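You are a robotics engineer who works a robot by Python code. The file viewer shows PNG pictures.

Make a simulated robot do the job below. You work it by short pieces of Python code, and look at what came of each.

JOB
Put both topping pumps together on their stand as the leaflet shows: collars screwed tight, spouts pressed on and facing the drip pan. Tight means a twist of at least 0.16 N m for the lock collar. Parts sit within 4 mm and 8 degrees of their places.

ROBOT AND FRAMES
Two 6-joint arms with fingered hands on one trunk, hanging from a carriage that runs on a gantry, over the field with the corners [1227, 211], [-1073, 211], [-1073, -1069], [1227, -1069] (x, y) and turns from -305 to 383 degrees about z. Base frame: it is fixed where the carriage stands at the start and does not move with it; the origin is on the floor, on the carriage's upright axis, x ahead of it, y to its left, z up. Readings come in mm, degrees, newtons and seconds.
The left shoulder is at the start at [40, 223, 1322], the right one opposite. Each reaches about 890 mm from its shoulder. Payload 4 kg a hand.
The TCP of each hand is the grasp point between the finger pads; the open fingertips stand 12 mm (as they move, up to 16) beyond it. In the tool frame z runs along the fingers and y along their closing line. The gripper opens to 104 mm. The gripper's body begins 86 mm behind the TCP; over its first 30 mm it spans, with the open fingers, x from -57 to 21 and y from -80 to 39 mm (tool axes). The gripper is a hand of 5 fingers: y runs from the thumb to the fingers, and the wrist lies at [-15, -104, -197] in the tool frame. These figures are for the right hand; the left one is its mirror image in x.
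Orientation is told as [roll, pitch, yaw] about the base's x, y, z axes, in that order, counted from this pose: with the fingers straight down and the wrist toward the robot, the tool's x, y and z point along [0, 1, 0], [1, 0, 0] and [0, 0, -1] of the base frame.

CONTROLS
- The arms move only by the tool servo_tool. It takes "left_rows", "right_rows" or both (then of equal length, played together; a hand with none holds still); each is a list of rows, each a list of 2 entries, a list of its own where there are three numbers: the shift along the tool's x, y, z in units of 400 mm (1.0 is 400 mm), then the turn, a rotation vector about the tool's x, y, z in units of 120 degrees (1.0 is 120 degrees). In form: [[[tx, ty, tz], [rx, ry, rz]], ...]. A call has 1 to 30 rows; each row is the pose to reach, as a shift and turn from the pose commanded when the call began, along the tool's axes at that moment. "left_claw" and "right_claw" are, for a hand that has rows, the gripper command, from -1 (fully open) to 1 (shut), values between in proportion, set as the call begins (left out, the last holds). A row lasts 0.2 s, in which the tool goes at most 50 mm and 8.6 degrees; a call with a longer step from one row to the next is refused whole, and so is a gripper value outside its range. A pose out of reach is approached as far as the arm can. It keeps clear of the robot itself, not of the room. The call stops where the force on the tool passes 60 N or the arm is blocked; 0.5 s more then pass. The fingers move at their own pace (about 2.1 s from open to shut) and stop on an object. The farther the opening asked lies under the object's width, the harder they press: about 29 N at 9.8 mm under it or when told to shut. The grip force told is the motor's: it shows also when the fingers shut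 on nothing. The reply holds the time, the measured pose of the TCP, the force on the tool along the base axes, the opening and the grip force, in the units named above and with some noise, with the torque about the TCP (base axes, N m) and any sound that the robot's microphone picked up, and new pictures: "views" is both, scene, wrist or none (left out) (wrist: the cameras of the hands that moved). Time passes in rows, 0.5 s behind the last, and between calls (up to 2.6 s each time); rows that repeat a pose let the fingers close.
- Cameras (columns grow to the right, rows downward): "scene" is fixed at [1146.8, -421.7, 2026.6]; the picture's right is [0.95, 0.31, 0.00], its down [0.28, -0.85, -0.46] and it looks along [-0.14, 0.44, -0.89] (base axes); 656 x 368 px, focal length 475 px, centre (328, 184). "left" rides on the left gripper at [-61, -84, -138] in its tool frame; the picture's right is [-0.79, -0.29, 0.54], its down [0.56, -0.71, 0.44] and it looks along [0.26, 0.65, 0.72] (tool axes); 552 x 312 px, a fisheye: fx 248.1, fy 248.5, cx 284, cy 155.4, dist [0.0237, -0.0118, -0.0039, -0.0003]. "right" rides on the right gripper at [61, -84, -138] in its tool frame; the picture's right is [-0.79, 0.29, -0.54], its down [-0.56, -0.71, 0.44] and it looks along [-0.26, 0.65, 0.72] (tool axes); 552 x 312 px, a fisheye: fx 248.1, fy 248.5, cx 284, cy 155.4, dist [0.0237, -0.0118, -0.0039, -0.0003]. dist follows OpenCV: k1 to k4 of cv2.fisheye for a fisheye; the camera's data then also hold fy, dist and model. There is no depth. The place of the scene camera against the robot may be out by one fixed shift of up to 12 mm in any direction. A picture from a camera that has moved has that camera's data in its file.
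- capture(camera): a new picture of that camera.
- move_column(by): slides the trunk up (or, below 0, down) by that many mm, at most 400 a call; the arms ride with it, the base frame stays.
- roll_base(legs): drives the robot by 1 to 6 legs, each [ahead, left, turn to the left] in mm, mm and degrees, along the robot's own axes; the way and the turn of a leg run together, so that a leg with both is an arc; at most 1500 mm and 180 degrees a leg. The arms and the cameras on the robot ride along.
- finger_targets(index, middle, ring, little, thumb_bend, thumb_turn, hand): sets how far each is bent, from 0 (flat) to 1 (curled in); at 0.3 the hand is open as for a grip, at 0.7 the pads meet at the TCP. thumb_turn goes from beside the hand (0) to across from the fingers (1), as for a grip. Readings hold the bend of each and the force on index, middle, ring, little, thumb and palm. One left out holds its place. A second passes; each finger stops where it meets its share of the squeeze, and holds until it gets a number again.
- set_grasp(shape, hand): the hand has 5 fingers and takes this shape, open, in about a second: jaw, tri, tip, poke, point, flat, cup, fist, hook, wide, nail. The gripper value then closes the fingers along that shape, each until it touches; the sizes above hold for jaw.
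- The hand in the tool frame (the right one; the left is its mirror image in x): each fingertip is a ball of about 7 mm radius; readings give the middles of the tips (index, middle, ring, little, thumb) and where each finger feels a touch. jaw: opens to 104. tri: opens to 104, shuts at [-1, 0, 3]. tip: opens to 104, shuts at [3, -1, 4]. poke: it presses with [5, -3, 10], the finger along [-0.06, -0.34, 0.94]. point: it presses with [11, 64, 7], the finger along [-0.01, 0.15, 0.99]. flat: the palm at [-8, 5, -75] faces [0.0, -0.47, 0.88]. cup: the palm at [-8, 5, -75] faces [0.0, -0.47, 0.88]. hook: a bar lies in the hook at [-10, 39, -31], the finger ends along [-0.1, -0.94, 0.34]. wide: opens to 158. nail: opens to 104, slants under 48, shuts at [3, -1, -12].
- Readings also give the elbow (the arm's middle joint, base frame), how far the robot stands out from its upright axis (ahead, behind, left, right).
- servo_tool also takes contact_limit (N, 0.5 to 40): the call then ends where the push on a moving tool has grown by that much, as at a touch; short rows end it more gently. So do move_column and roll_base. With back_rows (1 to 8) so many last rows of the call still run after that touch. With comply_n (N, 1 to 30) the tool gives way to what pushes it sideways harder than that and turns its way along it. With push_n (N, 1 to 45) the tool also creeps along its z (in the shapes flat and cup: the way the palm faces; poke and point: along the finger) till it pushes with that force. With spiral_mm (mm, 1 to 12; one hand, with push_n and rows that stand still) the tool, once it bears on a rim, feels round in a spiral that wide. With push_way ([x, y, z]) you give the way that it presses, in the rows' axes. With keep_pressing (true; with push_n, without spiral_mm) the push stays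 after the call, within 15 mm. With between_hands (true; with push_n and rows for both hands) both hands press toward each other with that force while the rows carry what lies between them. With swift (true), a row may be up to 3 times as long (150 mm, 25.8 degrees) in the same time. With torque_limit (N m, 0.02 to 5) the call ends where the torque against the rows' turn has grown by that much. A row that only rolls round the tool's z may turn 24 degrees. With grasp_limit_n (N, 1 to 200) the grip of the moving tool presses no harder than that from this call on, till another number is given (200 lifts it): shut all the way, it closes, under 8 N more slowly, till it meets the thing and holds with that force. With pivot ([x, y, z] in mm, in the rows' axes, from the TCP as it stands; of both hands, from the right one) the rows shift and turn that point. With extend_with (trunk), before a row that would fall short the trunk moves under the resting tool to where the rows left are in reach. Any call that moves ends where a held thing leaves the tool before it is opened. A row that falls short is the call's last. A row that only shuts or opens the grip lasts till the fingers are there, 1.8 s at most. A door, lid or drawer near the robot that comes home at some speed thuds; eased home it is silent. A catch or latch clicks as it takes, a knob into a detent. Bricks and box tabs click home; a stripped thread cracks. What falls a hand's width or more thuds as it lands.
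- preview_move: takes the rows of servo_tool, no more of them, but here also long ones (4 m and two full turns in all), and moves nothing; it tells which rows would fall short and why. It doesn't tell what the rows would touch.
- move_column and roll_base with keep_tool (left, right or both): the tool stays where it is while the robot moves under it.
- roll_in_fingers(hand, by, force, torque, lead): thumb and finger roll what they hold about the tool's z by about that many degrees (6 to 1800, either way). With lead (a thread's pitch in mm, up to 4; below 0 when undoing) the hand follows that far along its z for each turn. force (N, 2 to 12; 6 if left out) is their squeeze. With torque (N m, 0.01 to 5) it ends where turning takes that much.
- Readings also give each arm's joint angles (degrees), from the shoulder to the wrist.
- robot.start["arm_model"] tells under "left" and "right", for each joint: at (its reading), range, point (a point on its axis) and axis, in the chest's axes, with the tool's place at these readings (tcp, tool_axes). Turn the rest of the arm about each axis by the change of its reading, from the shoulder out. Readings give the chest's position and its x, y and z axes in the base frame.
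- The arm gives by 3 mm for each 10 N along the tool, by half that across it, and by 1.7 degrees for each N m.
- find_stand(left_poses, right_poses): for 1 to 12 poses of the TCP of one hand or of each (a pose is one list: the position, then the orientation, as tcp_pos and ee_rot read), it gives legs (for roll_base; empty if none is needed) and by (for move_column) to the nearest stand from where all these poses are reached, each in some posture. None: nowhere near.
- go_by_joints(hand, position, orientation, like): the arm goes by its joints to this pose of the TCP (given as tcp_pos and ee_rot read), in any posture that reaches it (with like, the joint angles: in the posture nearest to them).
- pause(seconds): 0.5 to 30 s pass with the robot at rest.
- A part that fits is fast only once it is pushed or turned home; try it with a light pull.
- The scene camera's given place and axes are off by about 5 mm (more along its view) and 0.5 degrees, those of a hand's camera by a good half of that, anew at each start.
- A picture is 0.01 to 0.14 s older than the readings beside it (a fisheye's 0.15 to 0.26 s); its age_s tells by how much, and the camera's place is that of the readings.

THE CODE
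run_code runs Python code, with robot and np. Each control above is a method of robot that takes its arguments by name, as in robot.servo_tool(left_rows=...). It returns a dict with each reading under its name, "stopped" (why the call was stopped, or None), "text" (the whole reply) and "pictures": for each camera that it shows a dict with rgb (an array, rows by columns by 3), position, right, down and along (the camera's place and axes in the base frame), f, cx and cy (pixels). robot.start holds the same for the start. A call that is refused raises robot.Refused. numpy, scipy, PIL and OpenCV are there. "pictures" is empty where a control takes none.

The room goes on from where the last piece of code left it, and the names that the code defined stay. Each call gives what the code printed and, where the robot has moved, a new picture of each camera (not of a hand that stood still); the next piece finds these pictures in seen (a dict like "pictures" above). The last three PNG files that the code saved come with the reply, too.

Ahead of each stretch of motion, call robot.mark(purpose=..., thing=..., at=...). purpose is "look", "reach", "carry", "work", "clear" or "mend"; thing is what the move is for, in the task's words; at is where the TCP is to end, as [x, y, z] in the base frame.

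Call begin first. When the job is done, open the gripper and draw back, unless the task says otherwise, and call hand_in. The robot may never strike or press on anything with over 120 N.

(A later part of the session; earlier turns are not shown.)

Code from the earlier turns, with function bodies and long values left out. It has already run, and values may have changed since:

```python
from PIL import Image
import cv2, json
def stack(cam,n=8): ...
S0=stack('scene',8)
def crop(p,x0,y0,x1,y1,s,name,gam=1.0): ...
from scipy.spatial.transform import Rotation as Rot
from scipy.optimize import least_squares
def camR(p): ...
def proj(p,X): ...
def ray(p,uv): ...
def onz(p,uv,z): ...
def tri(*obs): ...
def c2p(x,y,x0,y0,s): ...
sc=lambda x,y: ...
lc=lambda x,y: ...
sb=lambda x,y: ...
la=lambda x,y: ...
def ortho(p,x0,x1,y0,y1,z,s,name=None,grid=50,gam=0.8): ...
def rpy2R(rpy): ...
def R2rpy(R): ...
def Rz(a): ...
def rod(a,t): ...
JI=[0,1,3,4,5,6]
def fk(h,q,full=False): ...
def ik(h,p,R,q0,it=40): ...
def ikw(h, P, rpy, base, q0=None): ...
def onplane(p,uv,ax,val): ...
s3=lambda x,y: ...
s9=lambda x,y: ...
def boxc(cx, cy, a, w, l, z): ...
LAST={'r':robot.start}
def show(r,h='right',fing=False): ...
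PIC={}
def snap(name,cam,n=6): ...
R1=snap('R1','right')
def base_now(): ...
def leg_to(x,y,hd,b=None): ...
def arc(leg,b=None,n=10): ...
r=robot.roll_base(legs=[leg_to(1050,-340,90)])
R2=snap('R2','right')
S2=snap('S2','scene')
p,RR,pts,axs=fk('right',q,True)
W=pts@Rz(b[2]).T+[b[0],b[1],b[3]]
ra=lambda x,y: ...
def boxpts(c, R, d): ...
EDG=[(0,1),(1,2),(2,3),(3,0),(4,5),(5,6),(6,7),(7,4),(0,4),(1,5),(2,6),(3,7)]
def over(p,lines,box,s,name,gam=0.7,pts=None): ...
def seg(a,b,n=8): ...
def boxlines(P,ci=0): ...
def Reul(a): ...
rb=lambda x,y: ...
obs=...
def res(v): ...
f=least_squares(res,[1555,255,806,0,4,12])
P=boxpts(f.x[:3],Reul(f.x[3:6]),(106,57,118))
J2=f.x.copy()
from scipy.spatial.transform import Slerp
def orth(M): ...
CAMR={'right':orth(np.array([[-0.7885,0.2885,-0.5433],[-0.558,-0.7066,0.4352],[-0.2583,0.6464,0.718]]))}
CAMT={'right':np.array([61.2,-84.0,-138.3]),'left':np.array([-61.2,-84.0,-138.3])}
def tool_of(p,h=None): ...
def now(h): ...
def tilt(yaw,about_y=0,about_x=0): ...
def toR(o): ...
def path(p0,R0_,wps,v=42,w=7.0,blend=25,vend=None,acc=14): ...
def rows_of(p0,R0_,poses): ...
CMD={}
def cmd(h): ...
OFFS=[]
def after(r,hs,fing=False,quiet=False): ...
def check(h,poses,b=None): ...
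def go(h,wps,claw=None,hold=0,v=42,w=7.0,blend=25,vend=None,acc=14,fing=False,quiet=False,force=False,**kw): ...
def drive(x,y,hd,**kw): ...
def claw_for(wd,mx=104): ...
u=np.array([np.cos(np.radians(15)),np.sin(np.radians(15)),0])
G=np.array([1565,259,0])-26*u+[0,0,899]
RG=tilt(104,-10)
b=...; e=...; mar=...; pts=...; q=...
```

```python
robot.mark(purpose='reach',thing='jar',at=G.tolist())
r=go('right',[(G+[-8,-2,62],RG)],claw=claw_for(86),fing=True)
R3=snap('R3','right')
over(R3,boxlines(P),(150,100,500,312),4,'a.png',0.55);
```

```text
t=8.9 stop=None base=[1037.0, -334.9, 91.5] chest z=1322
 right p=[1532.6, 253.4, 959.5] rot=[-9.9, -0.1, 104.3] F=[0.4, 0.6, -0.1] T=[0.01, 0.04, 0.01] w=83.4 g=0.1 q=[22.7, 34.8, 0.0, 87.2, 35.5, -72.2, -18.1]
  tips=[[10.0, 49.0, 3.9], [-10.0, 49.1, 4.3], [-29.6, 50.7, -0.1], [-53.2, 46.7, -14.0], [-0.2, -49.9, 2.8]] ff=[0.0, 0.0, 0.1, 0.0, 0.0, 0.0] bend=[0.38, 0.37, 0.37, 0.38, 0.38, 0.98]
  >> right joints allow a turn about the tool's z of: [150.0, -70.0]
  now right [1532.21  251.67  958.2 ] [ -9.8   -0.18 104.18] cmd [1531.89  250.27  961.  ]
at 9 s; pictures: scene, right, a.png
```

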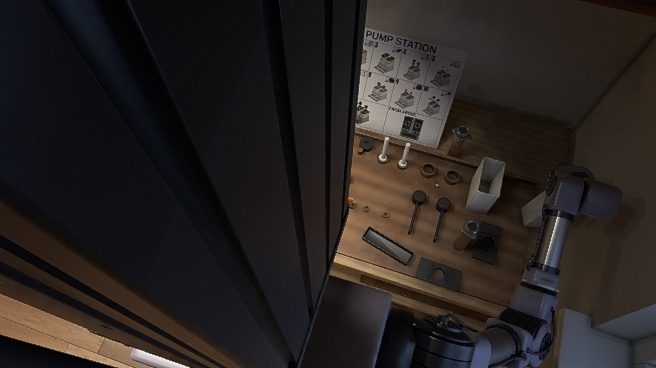

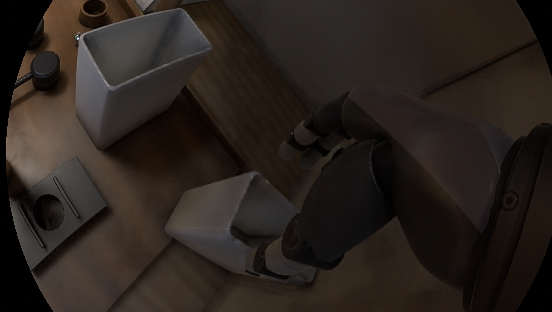

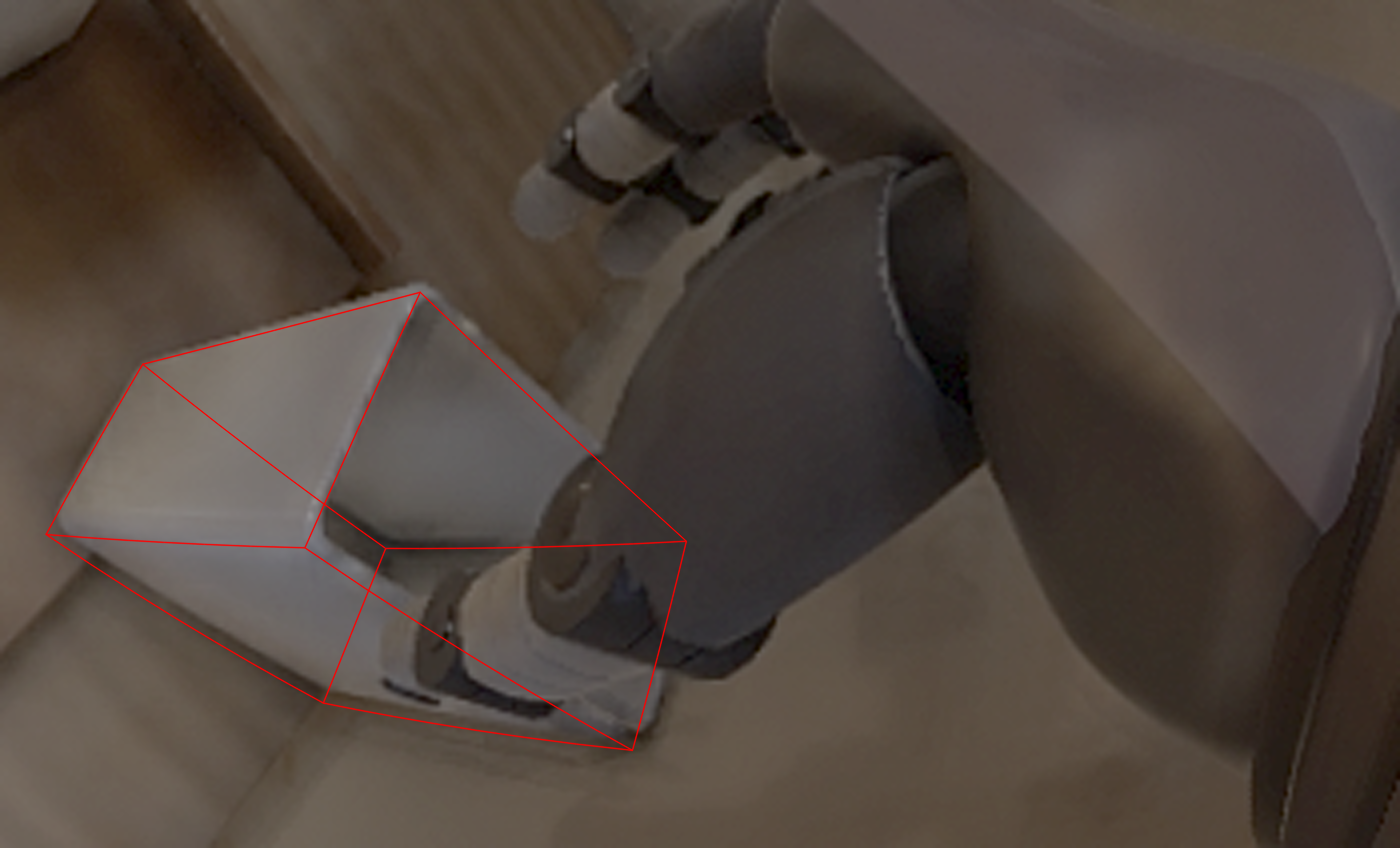

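```python
print(tool_of(seen['right'],'right')[0],R2rpy(tool_of(seen['right'],'right')[1]))
print(now('right')[0],R2rpy(now('right')[1]))
print(tool_of(R3)[0])
r3=lambda x,y:c2p(x,y,150,100,4)
obs=[(R2,5,rb(1066,590)),(R2,3,rb(180,195)),(R2,0,rb(137,482)),(R2,4,rb(535,548)),(R3,7,r3(425,280)),(R3,3,r3(138,360)),(R3,0,r3(50,528)),(R3,4,r3(300,535)),(R3,5,r3(650,738)),(R3,1,r3(325,695))]
def res(v):
    P=boxpts(v[:3],Reul(v[3:6]),(106,57,118))
    return np.concatenate([proj(p,P[i])[0]-uv for p,i,uv in obs])
f=least_squares(res,J2); print(f.x,f.fun)
P=boxpts(f.x[:3],Reul(f.x[3:6]),(106,57,118)); print(P, P[4:].mean(0))
p,R=tool_of(R3); tips=np.array(r['right_fingertips'])@R.T+p
over(R3,boxlines(P),(150,100,500,312),4,'a.png',0.55,pts=tips);
J2=f.x.copy()
```

```text
[1532.21  251.67  958.2 ] [ -9.8   -0.18 104.18]
[1532.21  251.67  958.2 ] [ -9.8   -0.18 104.18]
[1532.21  251.67  958.2 ]
[1547.59  257.64  813.9     1.4     7.86   16.36] [-1.58 -1.31  0.25 -1.04 -0.32  0.96 -0.13  0.28 -0.87 -1.27  1.13 -0.84 -0.97  0.63  1.4   0.59 -1.11  1.12  1.49  0.95]
[[1505.14  215.49  820.46]
 [1605.9   245.06  805.96]
 [1590.03  299.79  807.34]
 [1489.28  270.22  821.84]
 [1521.44  217.27  937.32]
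 [1622.19  246.84  922.82]
 [1606.32  301.57  924.2 ]
 [1505.57  272.    938.7 ]] [1563.88  259.42  930.76]
at 9 s; pictures: a.png
```

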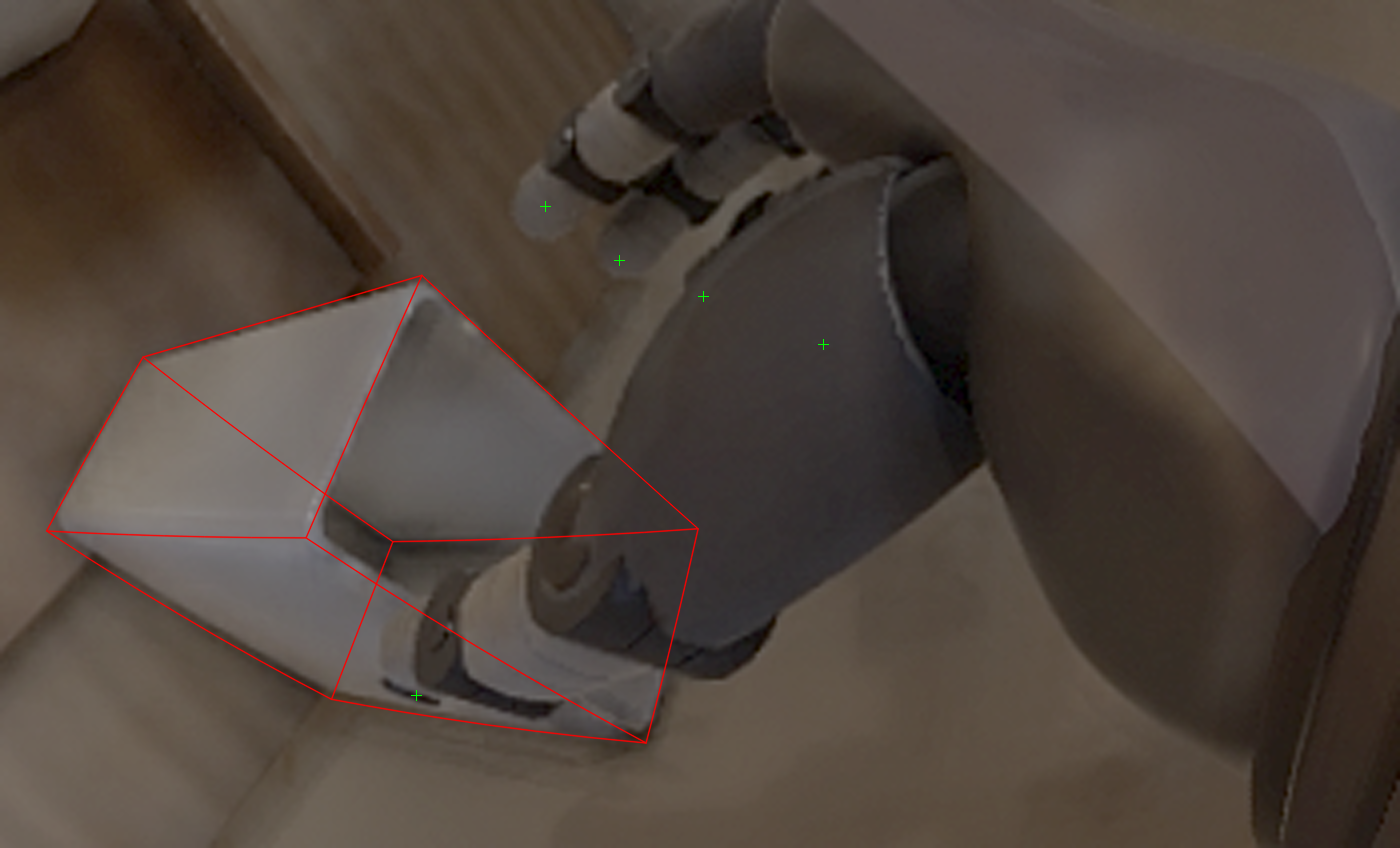

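```python
G=np.array([1539.5,252.5,904.])
robot.mark(purpose='reach',thing='jar',at=G.tolist())
r=go('right',[(G,tilt(104.5,-10))],v=25,fing=False)
if not r['stopped']:
    r=go('right',[],hold=4,claw=1,grasp_limit_n=22,fing=True)
R4=snap('R4','right')
```

```text
t=10.2 stop=None base=[1037.0, -334.9, 91.5] chest z=1322
 right p=[1540.1, 253.7, 904.4] rot=[-9.7, -0.1, 104.5] F=[0.5, 0.0, 0.1] T=[0.02, 0.02, 0.02] w=84.2 g=0.0 q=[21.9, 32.4, 0.0, 79.0, 35.4, -64.6, -23.5]
  >> right joints allow a turn about the tool's z of: [140.0, -60.0]
  now right [1540.96  255.18  903.61] [ -9.76  -0.1  104.57] cmd [1539.5  252.5  904. ]
t=12.5 stop=None base=[1037.0, -334.9, 91.5] chest z=1322
 right p=[1540.2, 253.8, 904.8] rot=[-9.7, -0.1, 104.5] F=[-0.5, 1.0, 0.7] T=[0.01, 0.05, -0.06] w=47.6 g=21.7 q=[21.9, 32.5, 0.0, 79.0, 35.4, -64.6, -23.4]
  tips=[[7.7, 29.1, 4.0], [-10.1, 30.7, 4.5], [-29.0, 31.2, 0.1], [-48.9, 30.1, -11.3], [0.1, -36.3, 2.4]] ff=[11.6, 7.3, 2.9, 0.9, 22.2, 0.1] bend=[0.52, 0.52, 0.52, 0.53, 0.5, 0.99]
  >> left_mean force: [0.07, 0.23, 0.16] | right_mean force: [-0.11, -0.14, 0.13] | right_touch: [[7.8, 25.4, 4.8], [-9.7, 26.3, 4.2], [-28.4, 26.0, 1.5], [-49.6, 24.5, -12.5], [-0.4, -32.0, 3.4]] | right joints allow a turn about the tool's z of: [140.0, -60.0]
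  now right [1541.08  255.19  903.98] [ -9.72  -0.11 104.57] cmd [1539.5  252.5  904. ]
at 12 s; pictures: scene, right
```

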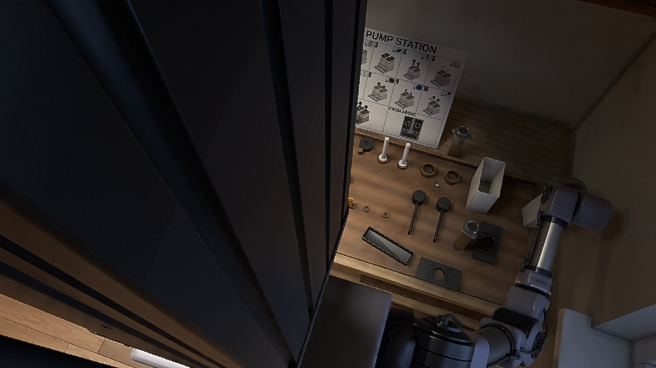

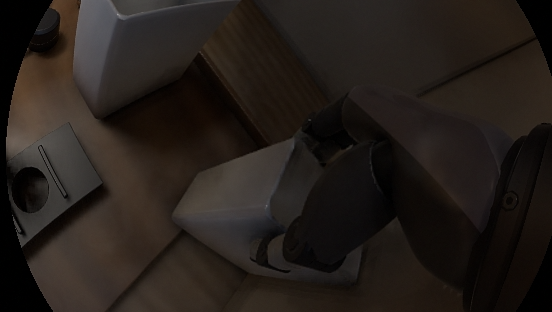

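```python
robot.mark(purpose='carry',thing='jar',at=[526,245,905])
r=go('right',[(G+[-6,0,25],None),([1505,245,1050],tilt(108,-15)),([1400,190,1065],tilt(160,-17))],blend=22,fing=True)
R5=snap('R5','right')
crop(R5,0,0,440,312,3,'a.png',0.55)
```

```text
t=15.8 stop=None base=[1037.0, -334.9, 91.5] chest z=1322
 right p=[1398.6, 191.4, 1063.4] rot=[-16.6, -0.1, 160.1] F=[0.4, -0.7, -1.2] T=[-0.03, 0.03, 0.0] w=46.4 g=21.9 q=[22.3, 43.2, 0.0, 112.1, 71.2, -90.9, -49.4]
  tips=[[7.7, 29.1, 4.0], [-10.3, 30.7, 4.4], [-28.4, 29.7, 0.6], [-48.9, 30.1, -11.3], [0.1, -36.3, 2.4]] ff=[11.5, 7.5, 2.8, 1.4, 23.2, 0.0] bend=[0.52, 0.52, 0.52, 0.53, 0.53, 1.0]
  >> right_touch: [[7.8, 25.9, 3.5], [-10.2, 26.1, 3.7], [-28.6, 25.1, 1.1], [-48.5, 24.7, -12.0], [0.3, -31.9, 3.8]] | right joints allow a turn about the tool's z of: [170.0, -30.0]
  now right [1399.73  192.33 1065.16] [-16.61  -0.13 159.93] cmd [1400.  190. 1065.]
at 16 s; pictures: scene, right, a.png
```

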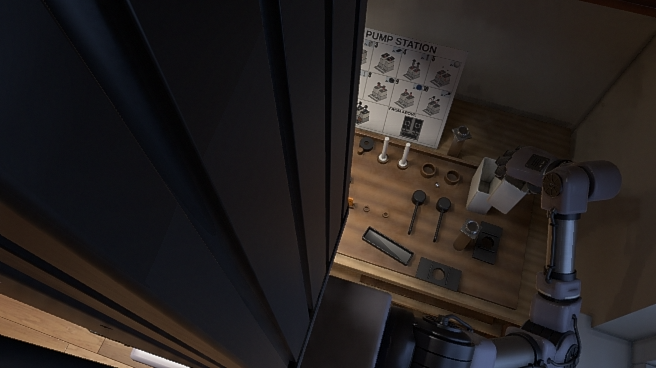

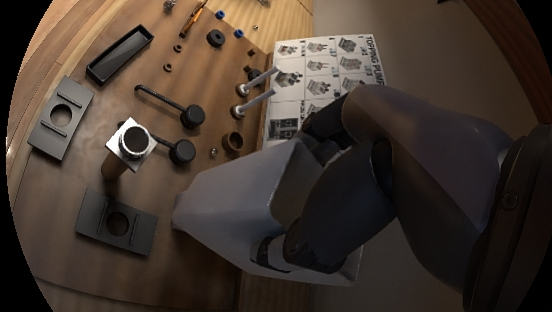

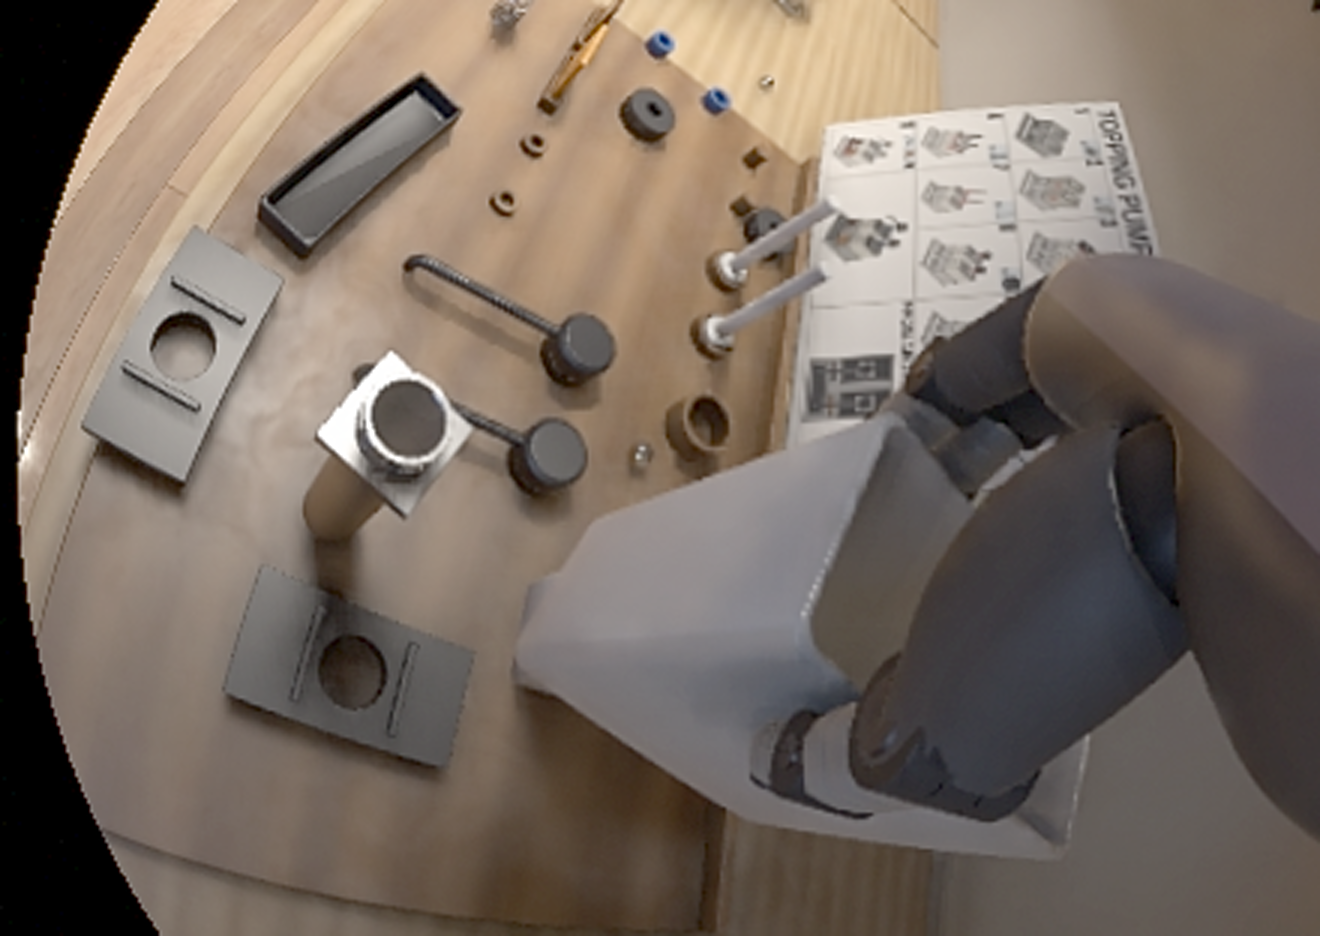

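```python
robot.mark(purpose='carry',thing='jar',at=[526,245,1065])
r=drive(250,-330,100)
```

```text
t=20.6 stop=None base=[258.2, -333.5, 101.1] chest z=1321
 right p=[520.9, 244.4, 1064.8] rot=[-17.1, -0.2, 169.7] F=[0.2, 0.2, -1.7] T=[-0.04, 0.0, 0.02] w=46.1 g=22.0 q=[21.8, 43.6, 0.0, 112.5, 71.2, -90.1, -49.3]
  >> right_touch: [[8.1, 26.2, 4.2], [-9.6, 26.2, 4.0], [-27.6, 24.7, -0.3], [-48.6, 24.5, -12.1], [0.4, -32.1, 3.4]]
at 21 s; pictures: scene, right, left
```

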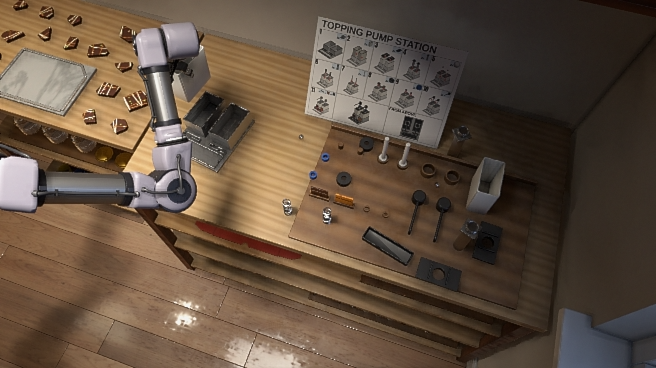

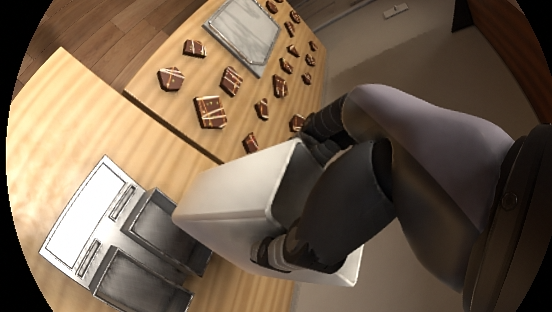

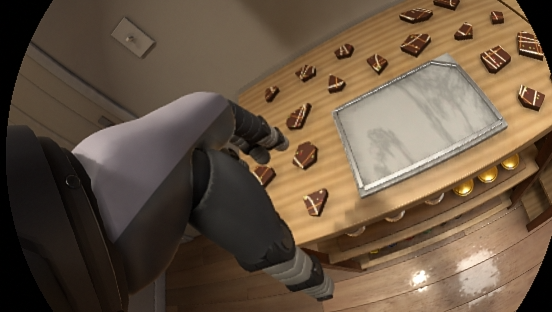

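```python
R6=snap('R6','right'); S6=snap('S6','scene')
print(tool_of(R6)[0],R2rpy(tool_of(R6)[1]))
crop(R6,30,145,230,312,7,'a.png',0.9)
crop(R6,160,125,380,295,6,'b.png',0.7)
crop(S6,150,30,270,180,7,'c.png',0.8)
```

```text
[ 520.7   243.96 1064.74] [-16.97  -0.25 169.83]
at 21 s; pictures: a.png, b.png, c.png
```

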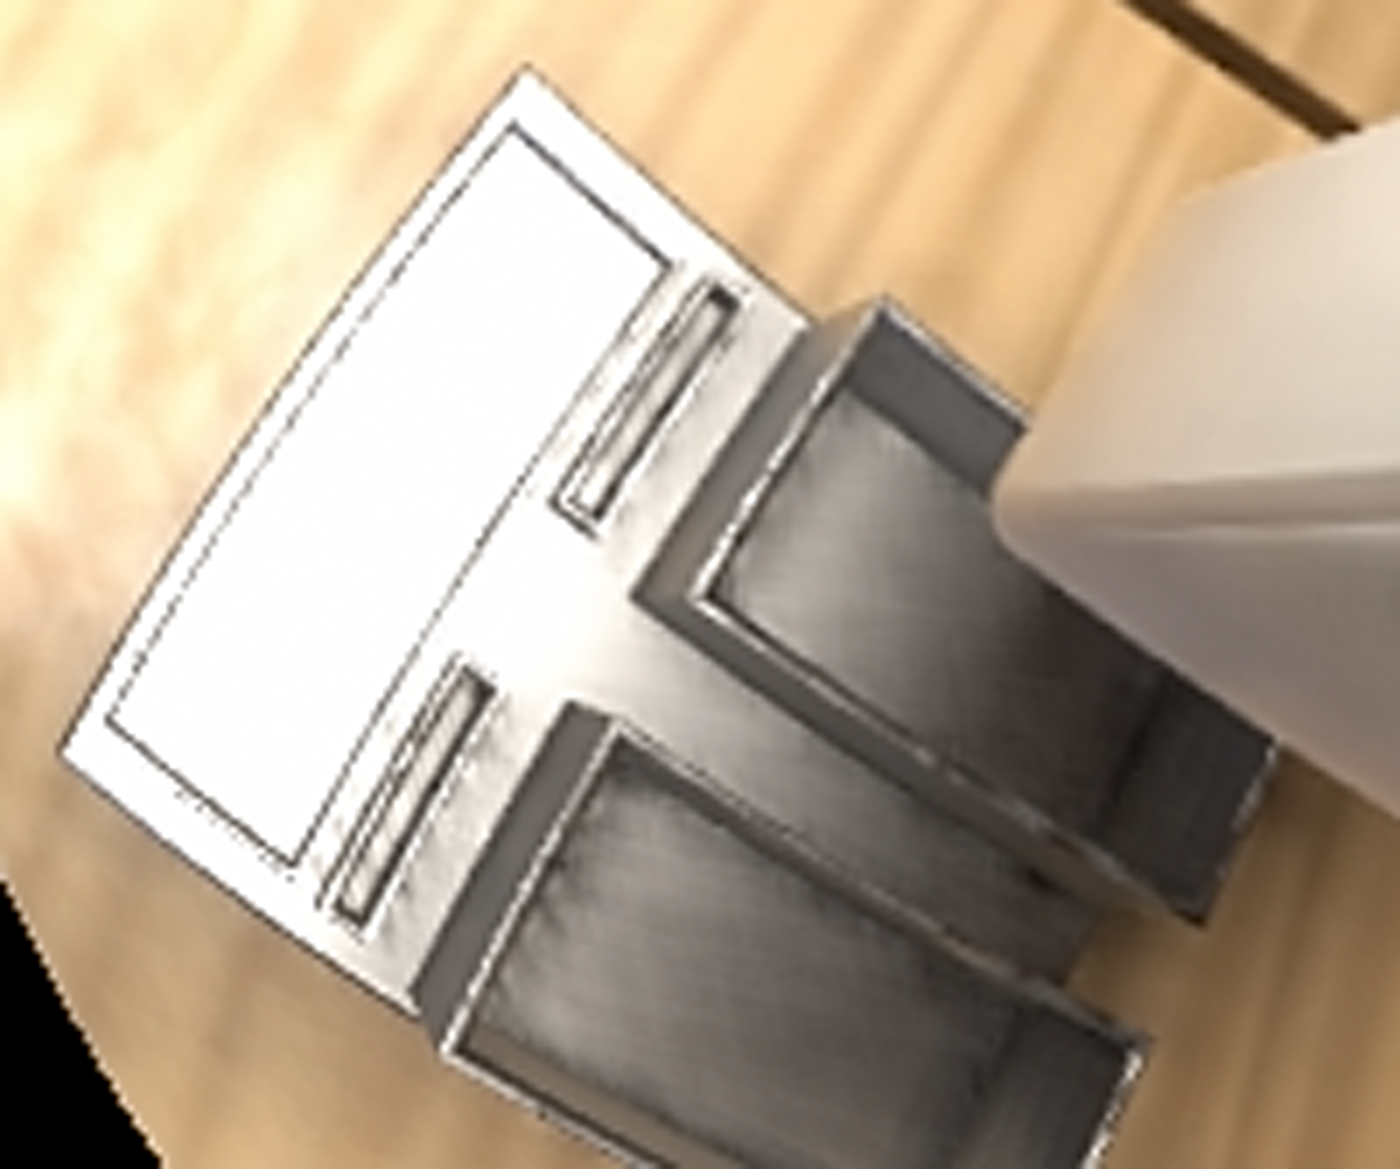

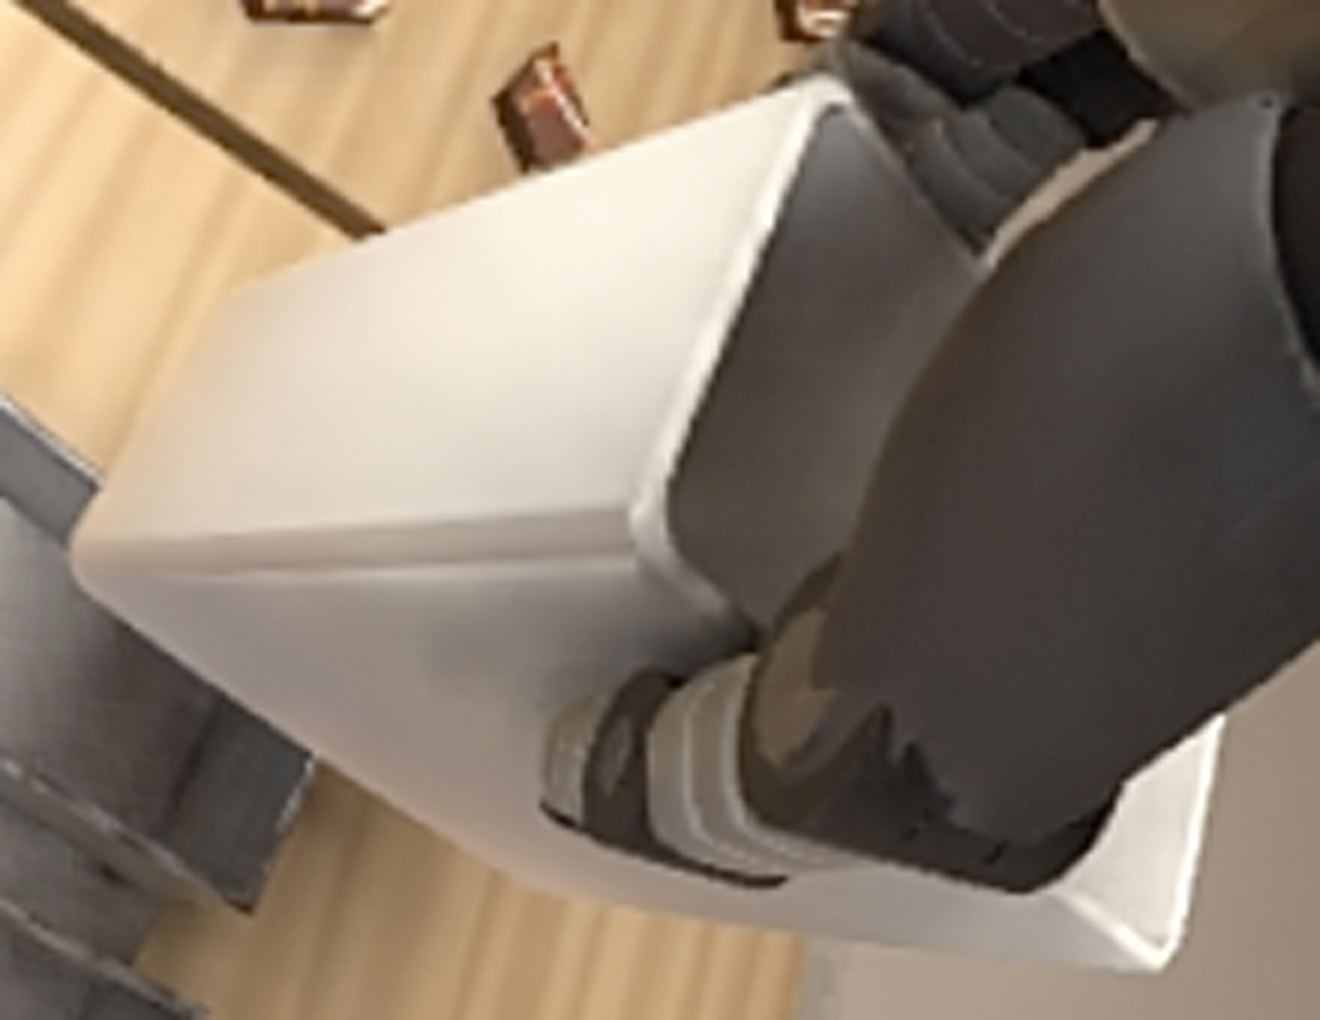

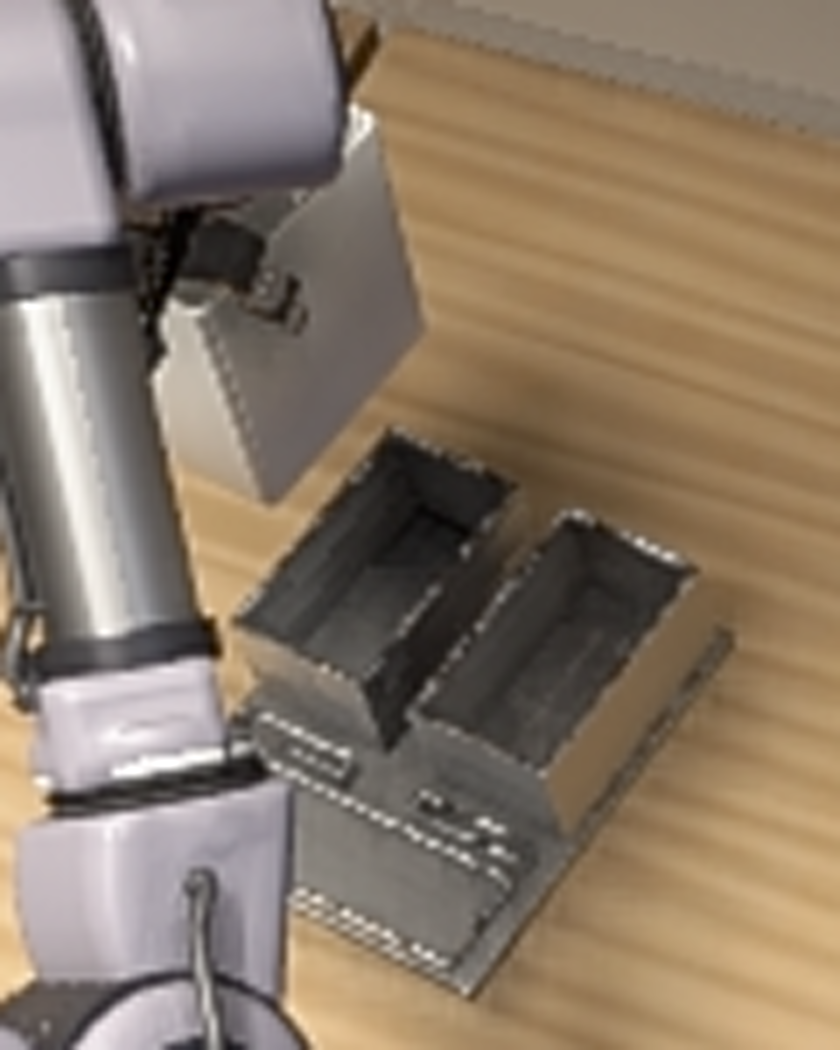

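```python
def adj(p,d):
    # camera corrected by d: 3 shifts (camera axes, mm), 3 turns (deg)
    q=dict(p); R=camR(p); q['position']=p['position']+R.T@d[:3]
    R2_=Rot.from_rotvec(np.radians(d[3:6])).as_matrix().T@orth(R)
    q['right'],q['down'],q['along']=R2_; return q
def standpts(v):
    x,y,a,sp,w,l,zt,zb,bw,bf,bb=v; R=Rz(a); o=np.array([x,y,0]); D={}
    for n,cx in (('A',-sp/2),('B',sp/2)):
        for m,sx,sy in (('FL',-1,-1),('FR',1,-1),('BR',1,1),('BL',-1,1)):
            D[n+m]=o+R@[cx+sx*w/2,sy*l/2,zt]; D[n+m+'b']=o+R@[cx+sx*w/2,sy*l/2,zb]
    D['FL']=o+R@[-bw/2,-bf,zb]; D['FR']=o+R@[bw/2,-bf,zb]; D['BL']=o+R@[-bw/2,bb,zb]; D['BR']=o+R@[bw/2,bb,zb]
    return D
def O(pic,box,s,d): return [(pic,k,np.array(c2p(*uv,box[0],box[1],s))) for k,uv in d.items()]
SOBS=O('L0',(320,70),6,dict(ABL=(275,818),ABR=(192,578),AFR=(624,366),AFL=(756,592),BBL=(165,497),BBR=(94,313),BFR=(463,117),BFL=(580,290),FL=(1019,553),FR=(711,109),BL=(315,880),AFLb=(750,678),ABLb=(320,865)))
SOBS+=O('L1',(270,140),6,dict(BBR=(283,70),BBL=(170,280),BFL=(548,460),BFR=(675,200),ABR=(122,365),AFR=(500,560),FR=(1003,360),FL=(693,995),BFLb=(605,503),BFRb=(718,268),AFRb=(560,597)))
SOBS+=O('R6',(30,145),7,dict(AFL=(885,294),AFR=(692,600),ABR=(1203,928),BFL=(615,715),BFR=(440,1052),BBL=(1152,1040),FL=(526,66),FR=(58,752),AFRb=(631,597),AFLb=(806,327),BFLb=(569,701),BFRb=(410,997)))
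SOBS+=O('S0',(150,70),7,dict(ABL=(390,146),ABR=(525,207),AFR=(363,405),AFL=(230,347),BBL=(568,227),BBR=(701,287),BFR=(546,493),BFL=(409,436),FL=(144,548),FR=(472,714)))
CI={'right':0,'left':1,'scene':2}
def res(v):
    D=standpts(v[:11]); mt=v[11:29].reshape(3,6); out=[]
    cams={n:adj(PIC[n],mt[CI[PIC[n]['cam']]]) for n in ('L0','L1','R6','S0')}
    for n,k,uv in SOBS: out.append((proj(cams[n],D[k])[0]-uv)/0.4)
    out.append((mt/np.array([[2,2,2,.25,.25,.25]]*2+[[6,6,8,.4,.4,.4]])).ravel())
    return np.concatenate(out)
f=least_squares(res,np.r_[575,261,-10,90,65,115,868,812,165,135,65,np.zeros(18)])
print(f.x[:11]); print(f.x[11:].reshape(3,6)); print(np.round(f.fun[:-18]*0.4,1).reshape(-1,2).T)
ST=f.x[:11].copy(); MT=f.x[11:].reshape(3,6).copy()
crop(R3,65,0,225,160,7,'a.png',0.55)
crop(R2,100,120,220,260,8,'b.png',0.6)
```

```text
[576.9  259.16  -9.8   92.44  67.26 119.62 863.86 814.02 166.59 139.7   62.94]
[[-1.6   2.96  2.3  -0.05 -0.04 -0.24]
 [-2.98  1.25 -3.43  0.09  0.2  -0.3 ]
 [ 0.33  1.81  1.39 -0.13  0.02 -0.04]]
[[-0.1 -0.2  0.  -0.2 -0.6 -0.5  0.1 -0.4 -0.1 -0.1  0.4  0.3  0.8  0.7  0.   0.5  0.3  0.5 -0.1 -0.1 -0.8 -0.1 -0.3 -0.2 -0.4 -0.3  0.1  0.4 -0.   0.2  0.1
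   0.   0.1 -0.4 -0.   0.3  0.2 -0.6 -0.2 -0.1  0.2  0.2  0.2  0.4 -0.  -0.3]
 [-0.1 -0.3 -0.2  0.6 -0.1 -0.3  0.2 -0.  -0.9 -0.8  1.1 -0.4  0.8 -0.4  0.1  0.  -0.  -0.4 -0.1  0.7 -0.2  0.4  0.8 -0.6  0.1 -0.4 -0.1  0.6  0.2 -0.2 -0.2
  -0.3  0.   0.6  0.3 -0.6  0.1 -0.3  0.6  0.  -0.  -0.   0.6 -0.4  0.1 -0.6]]
at 21 s; pictures: a.png, b.png
```

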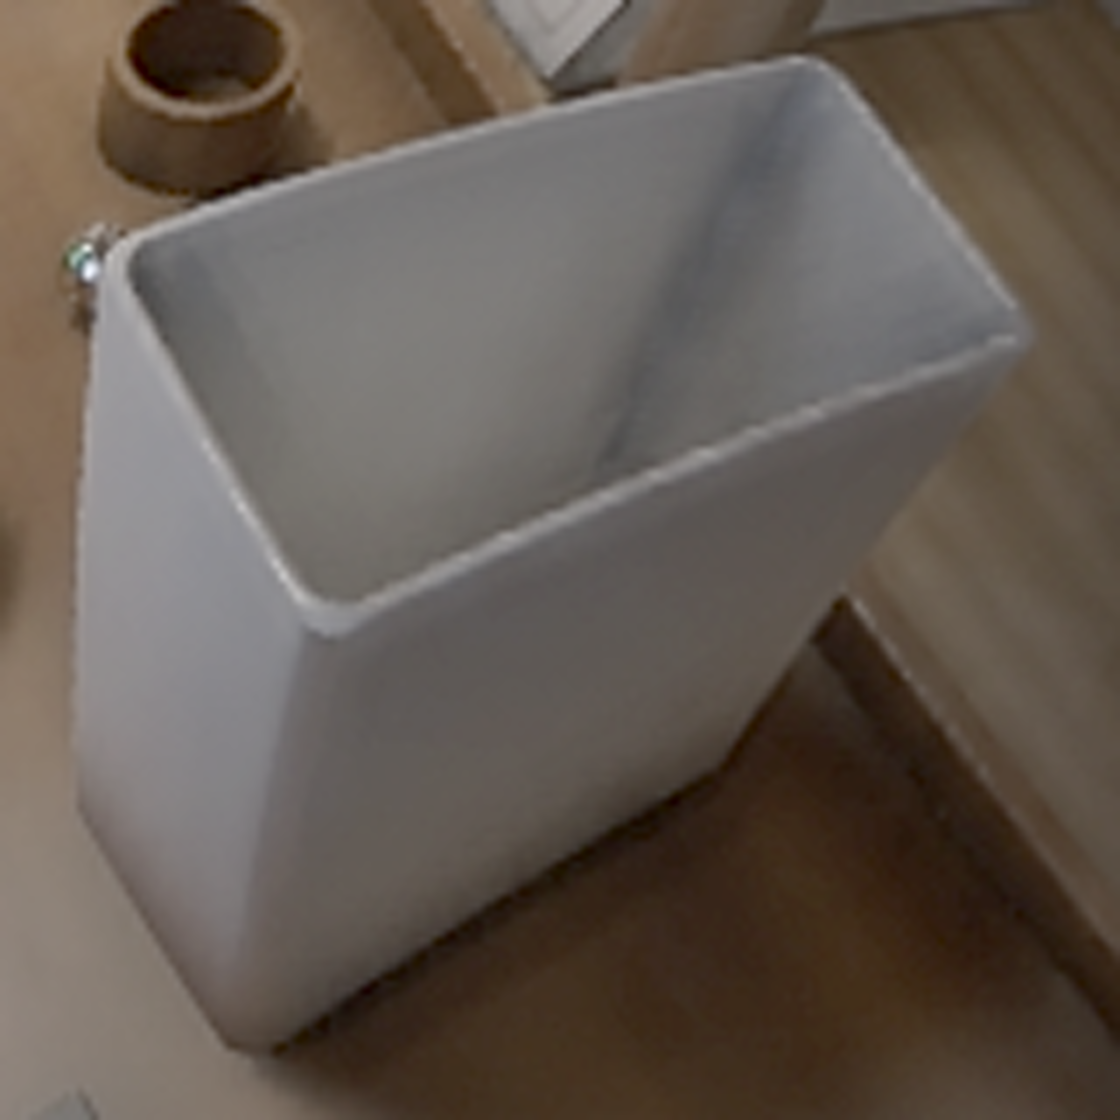

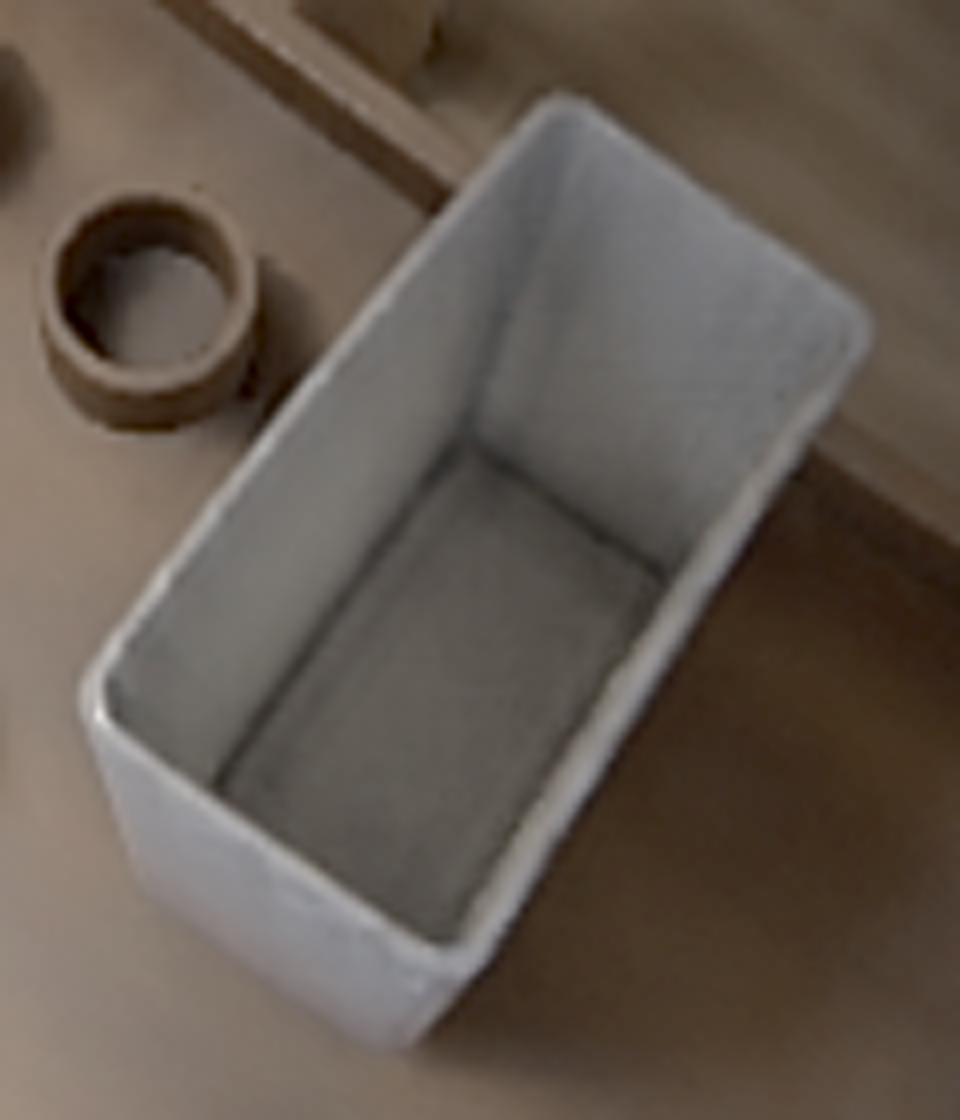

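```python
LO=np.array([805.3,388.7,805.]); LU=np.array([420,6,0.]); LU/=np.linalg.norm(LU); LV=np.array([-1.5,150,256.]); LV-=LU*(LV@LU); LV/=np.linalg.norm(LV)
def cal(p): return adj(p,MT[CI[p['cam']]])
def rect(p,s=2,u0=-10,u1=430,v0=-10,v1=307,O_=None,U=None,V=None):
    O_=LO if O_ is None else O_; U=LU if U is None else U; V=LV if V is None else V
    us=np.arange(u0,u1,1/s); vs=np.arange(v1,v0,-1/s); A,B=np.meshgrid(us,vs)
    P=O_+A.reshape(-1,1)*U+B.reshape(-1,1)*V; uv=proj(p,P).astype(np.float32)
    return cv2.remap(p['rgb'],uv[:,0].reshape(A.shape),uv[:,1].reshape(A.shape),cv2.INTER_CUBIC)
names=['S0','L0','L1','L2','R2','R5']
ims=[rect(cal(PIC[n]),1.25) for n in names]
ims=[(255*(i/255.)**0.7).astype(np.uint8) for i in ims]
Image.fromarray(np.vstack([np.hstack(ims[:3]),np.hstack(ims[3:])])).save('a.png')
crop(R5,20,70,170,265,6,'b.png',0.6)
crop(R1,100,40,280,110,8,'c.png',0.55)
```

```text
at 21 s; pictures: a.png, b.png, c.png
```

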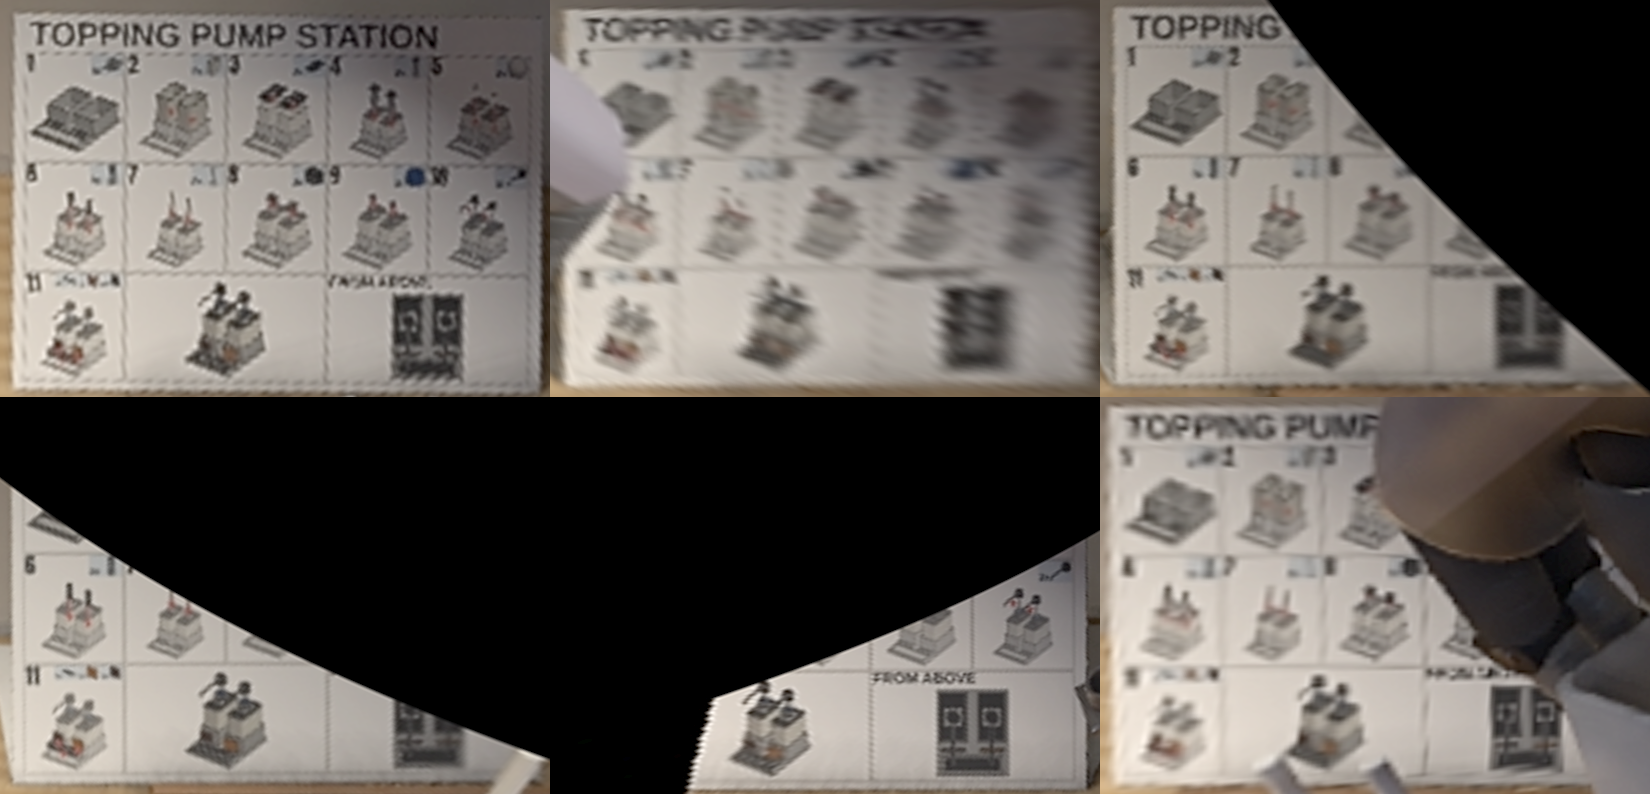

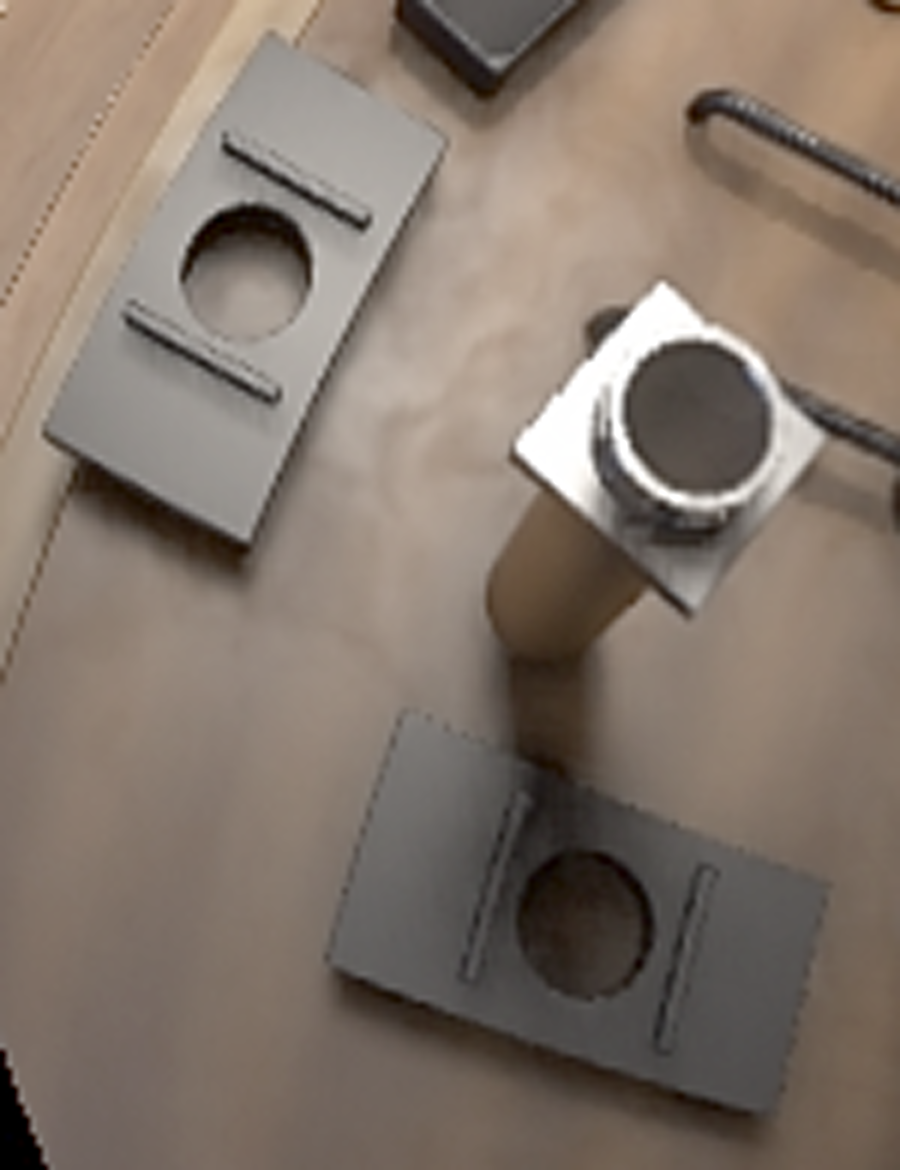

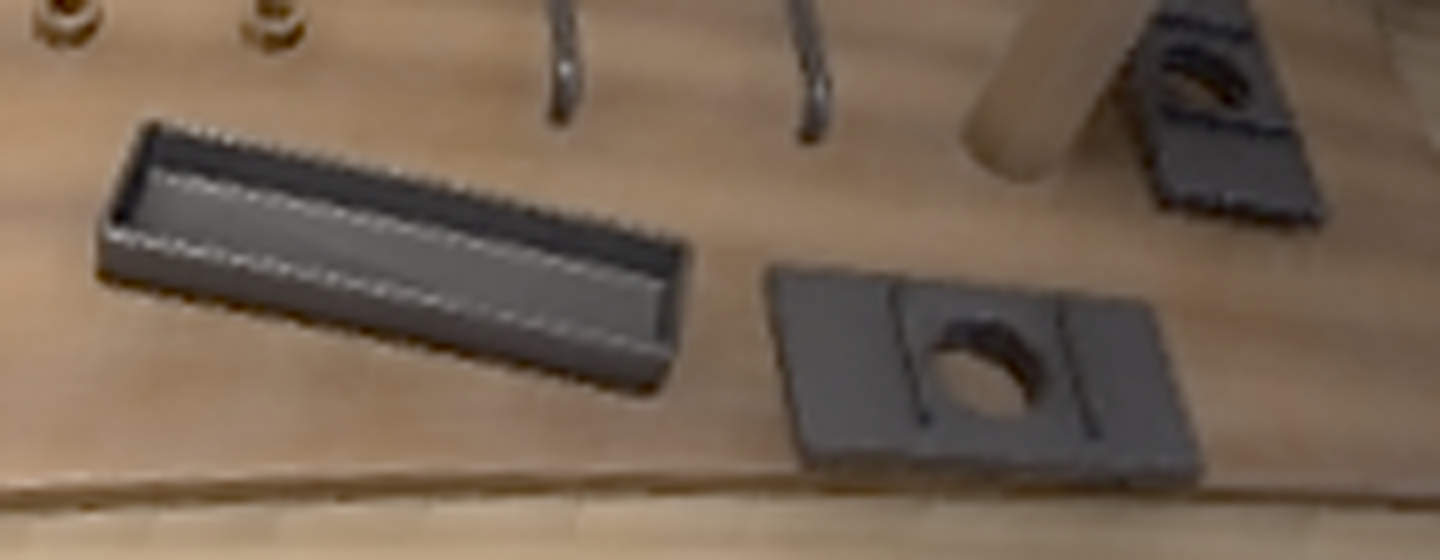

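```python
def tile(p,box,s,gam=0.55):
    x0,y0,x1,y1=box; im=p['rgb'][y0:y1,x0:x1]; im=(255*(im/255.)**gam).astype(np.uint8)
    return cv2.resize(im,None,fx=s,fy=s,interpolation=cv2.INTER_CUBIC)
Image.fromarray(np.hstack([tile(R3,(0,140,120,290),6),tile(R4,(0,110,120,260),6)])).save('a.png')
Image.fromarray(np.hstack([tile(R2,(30,252,190,312),8)])).save('b.png')
crop(S0,350,205,520,300,8,'c.png',0.6)
```

```text
at 21 s; pictures: a.png, b.png, c.png
```

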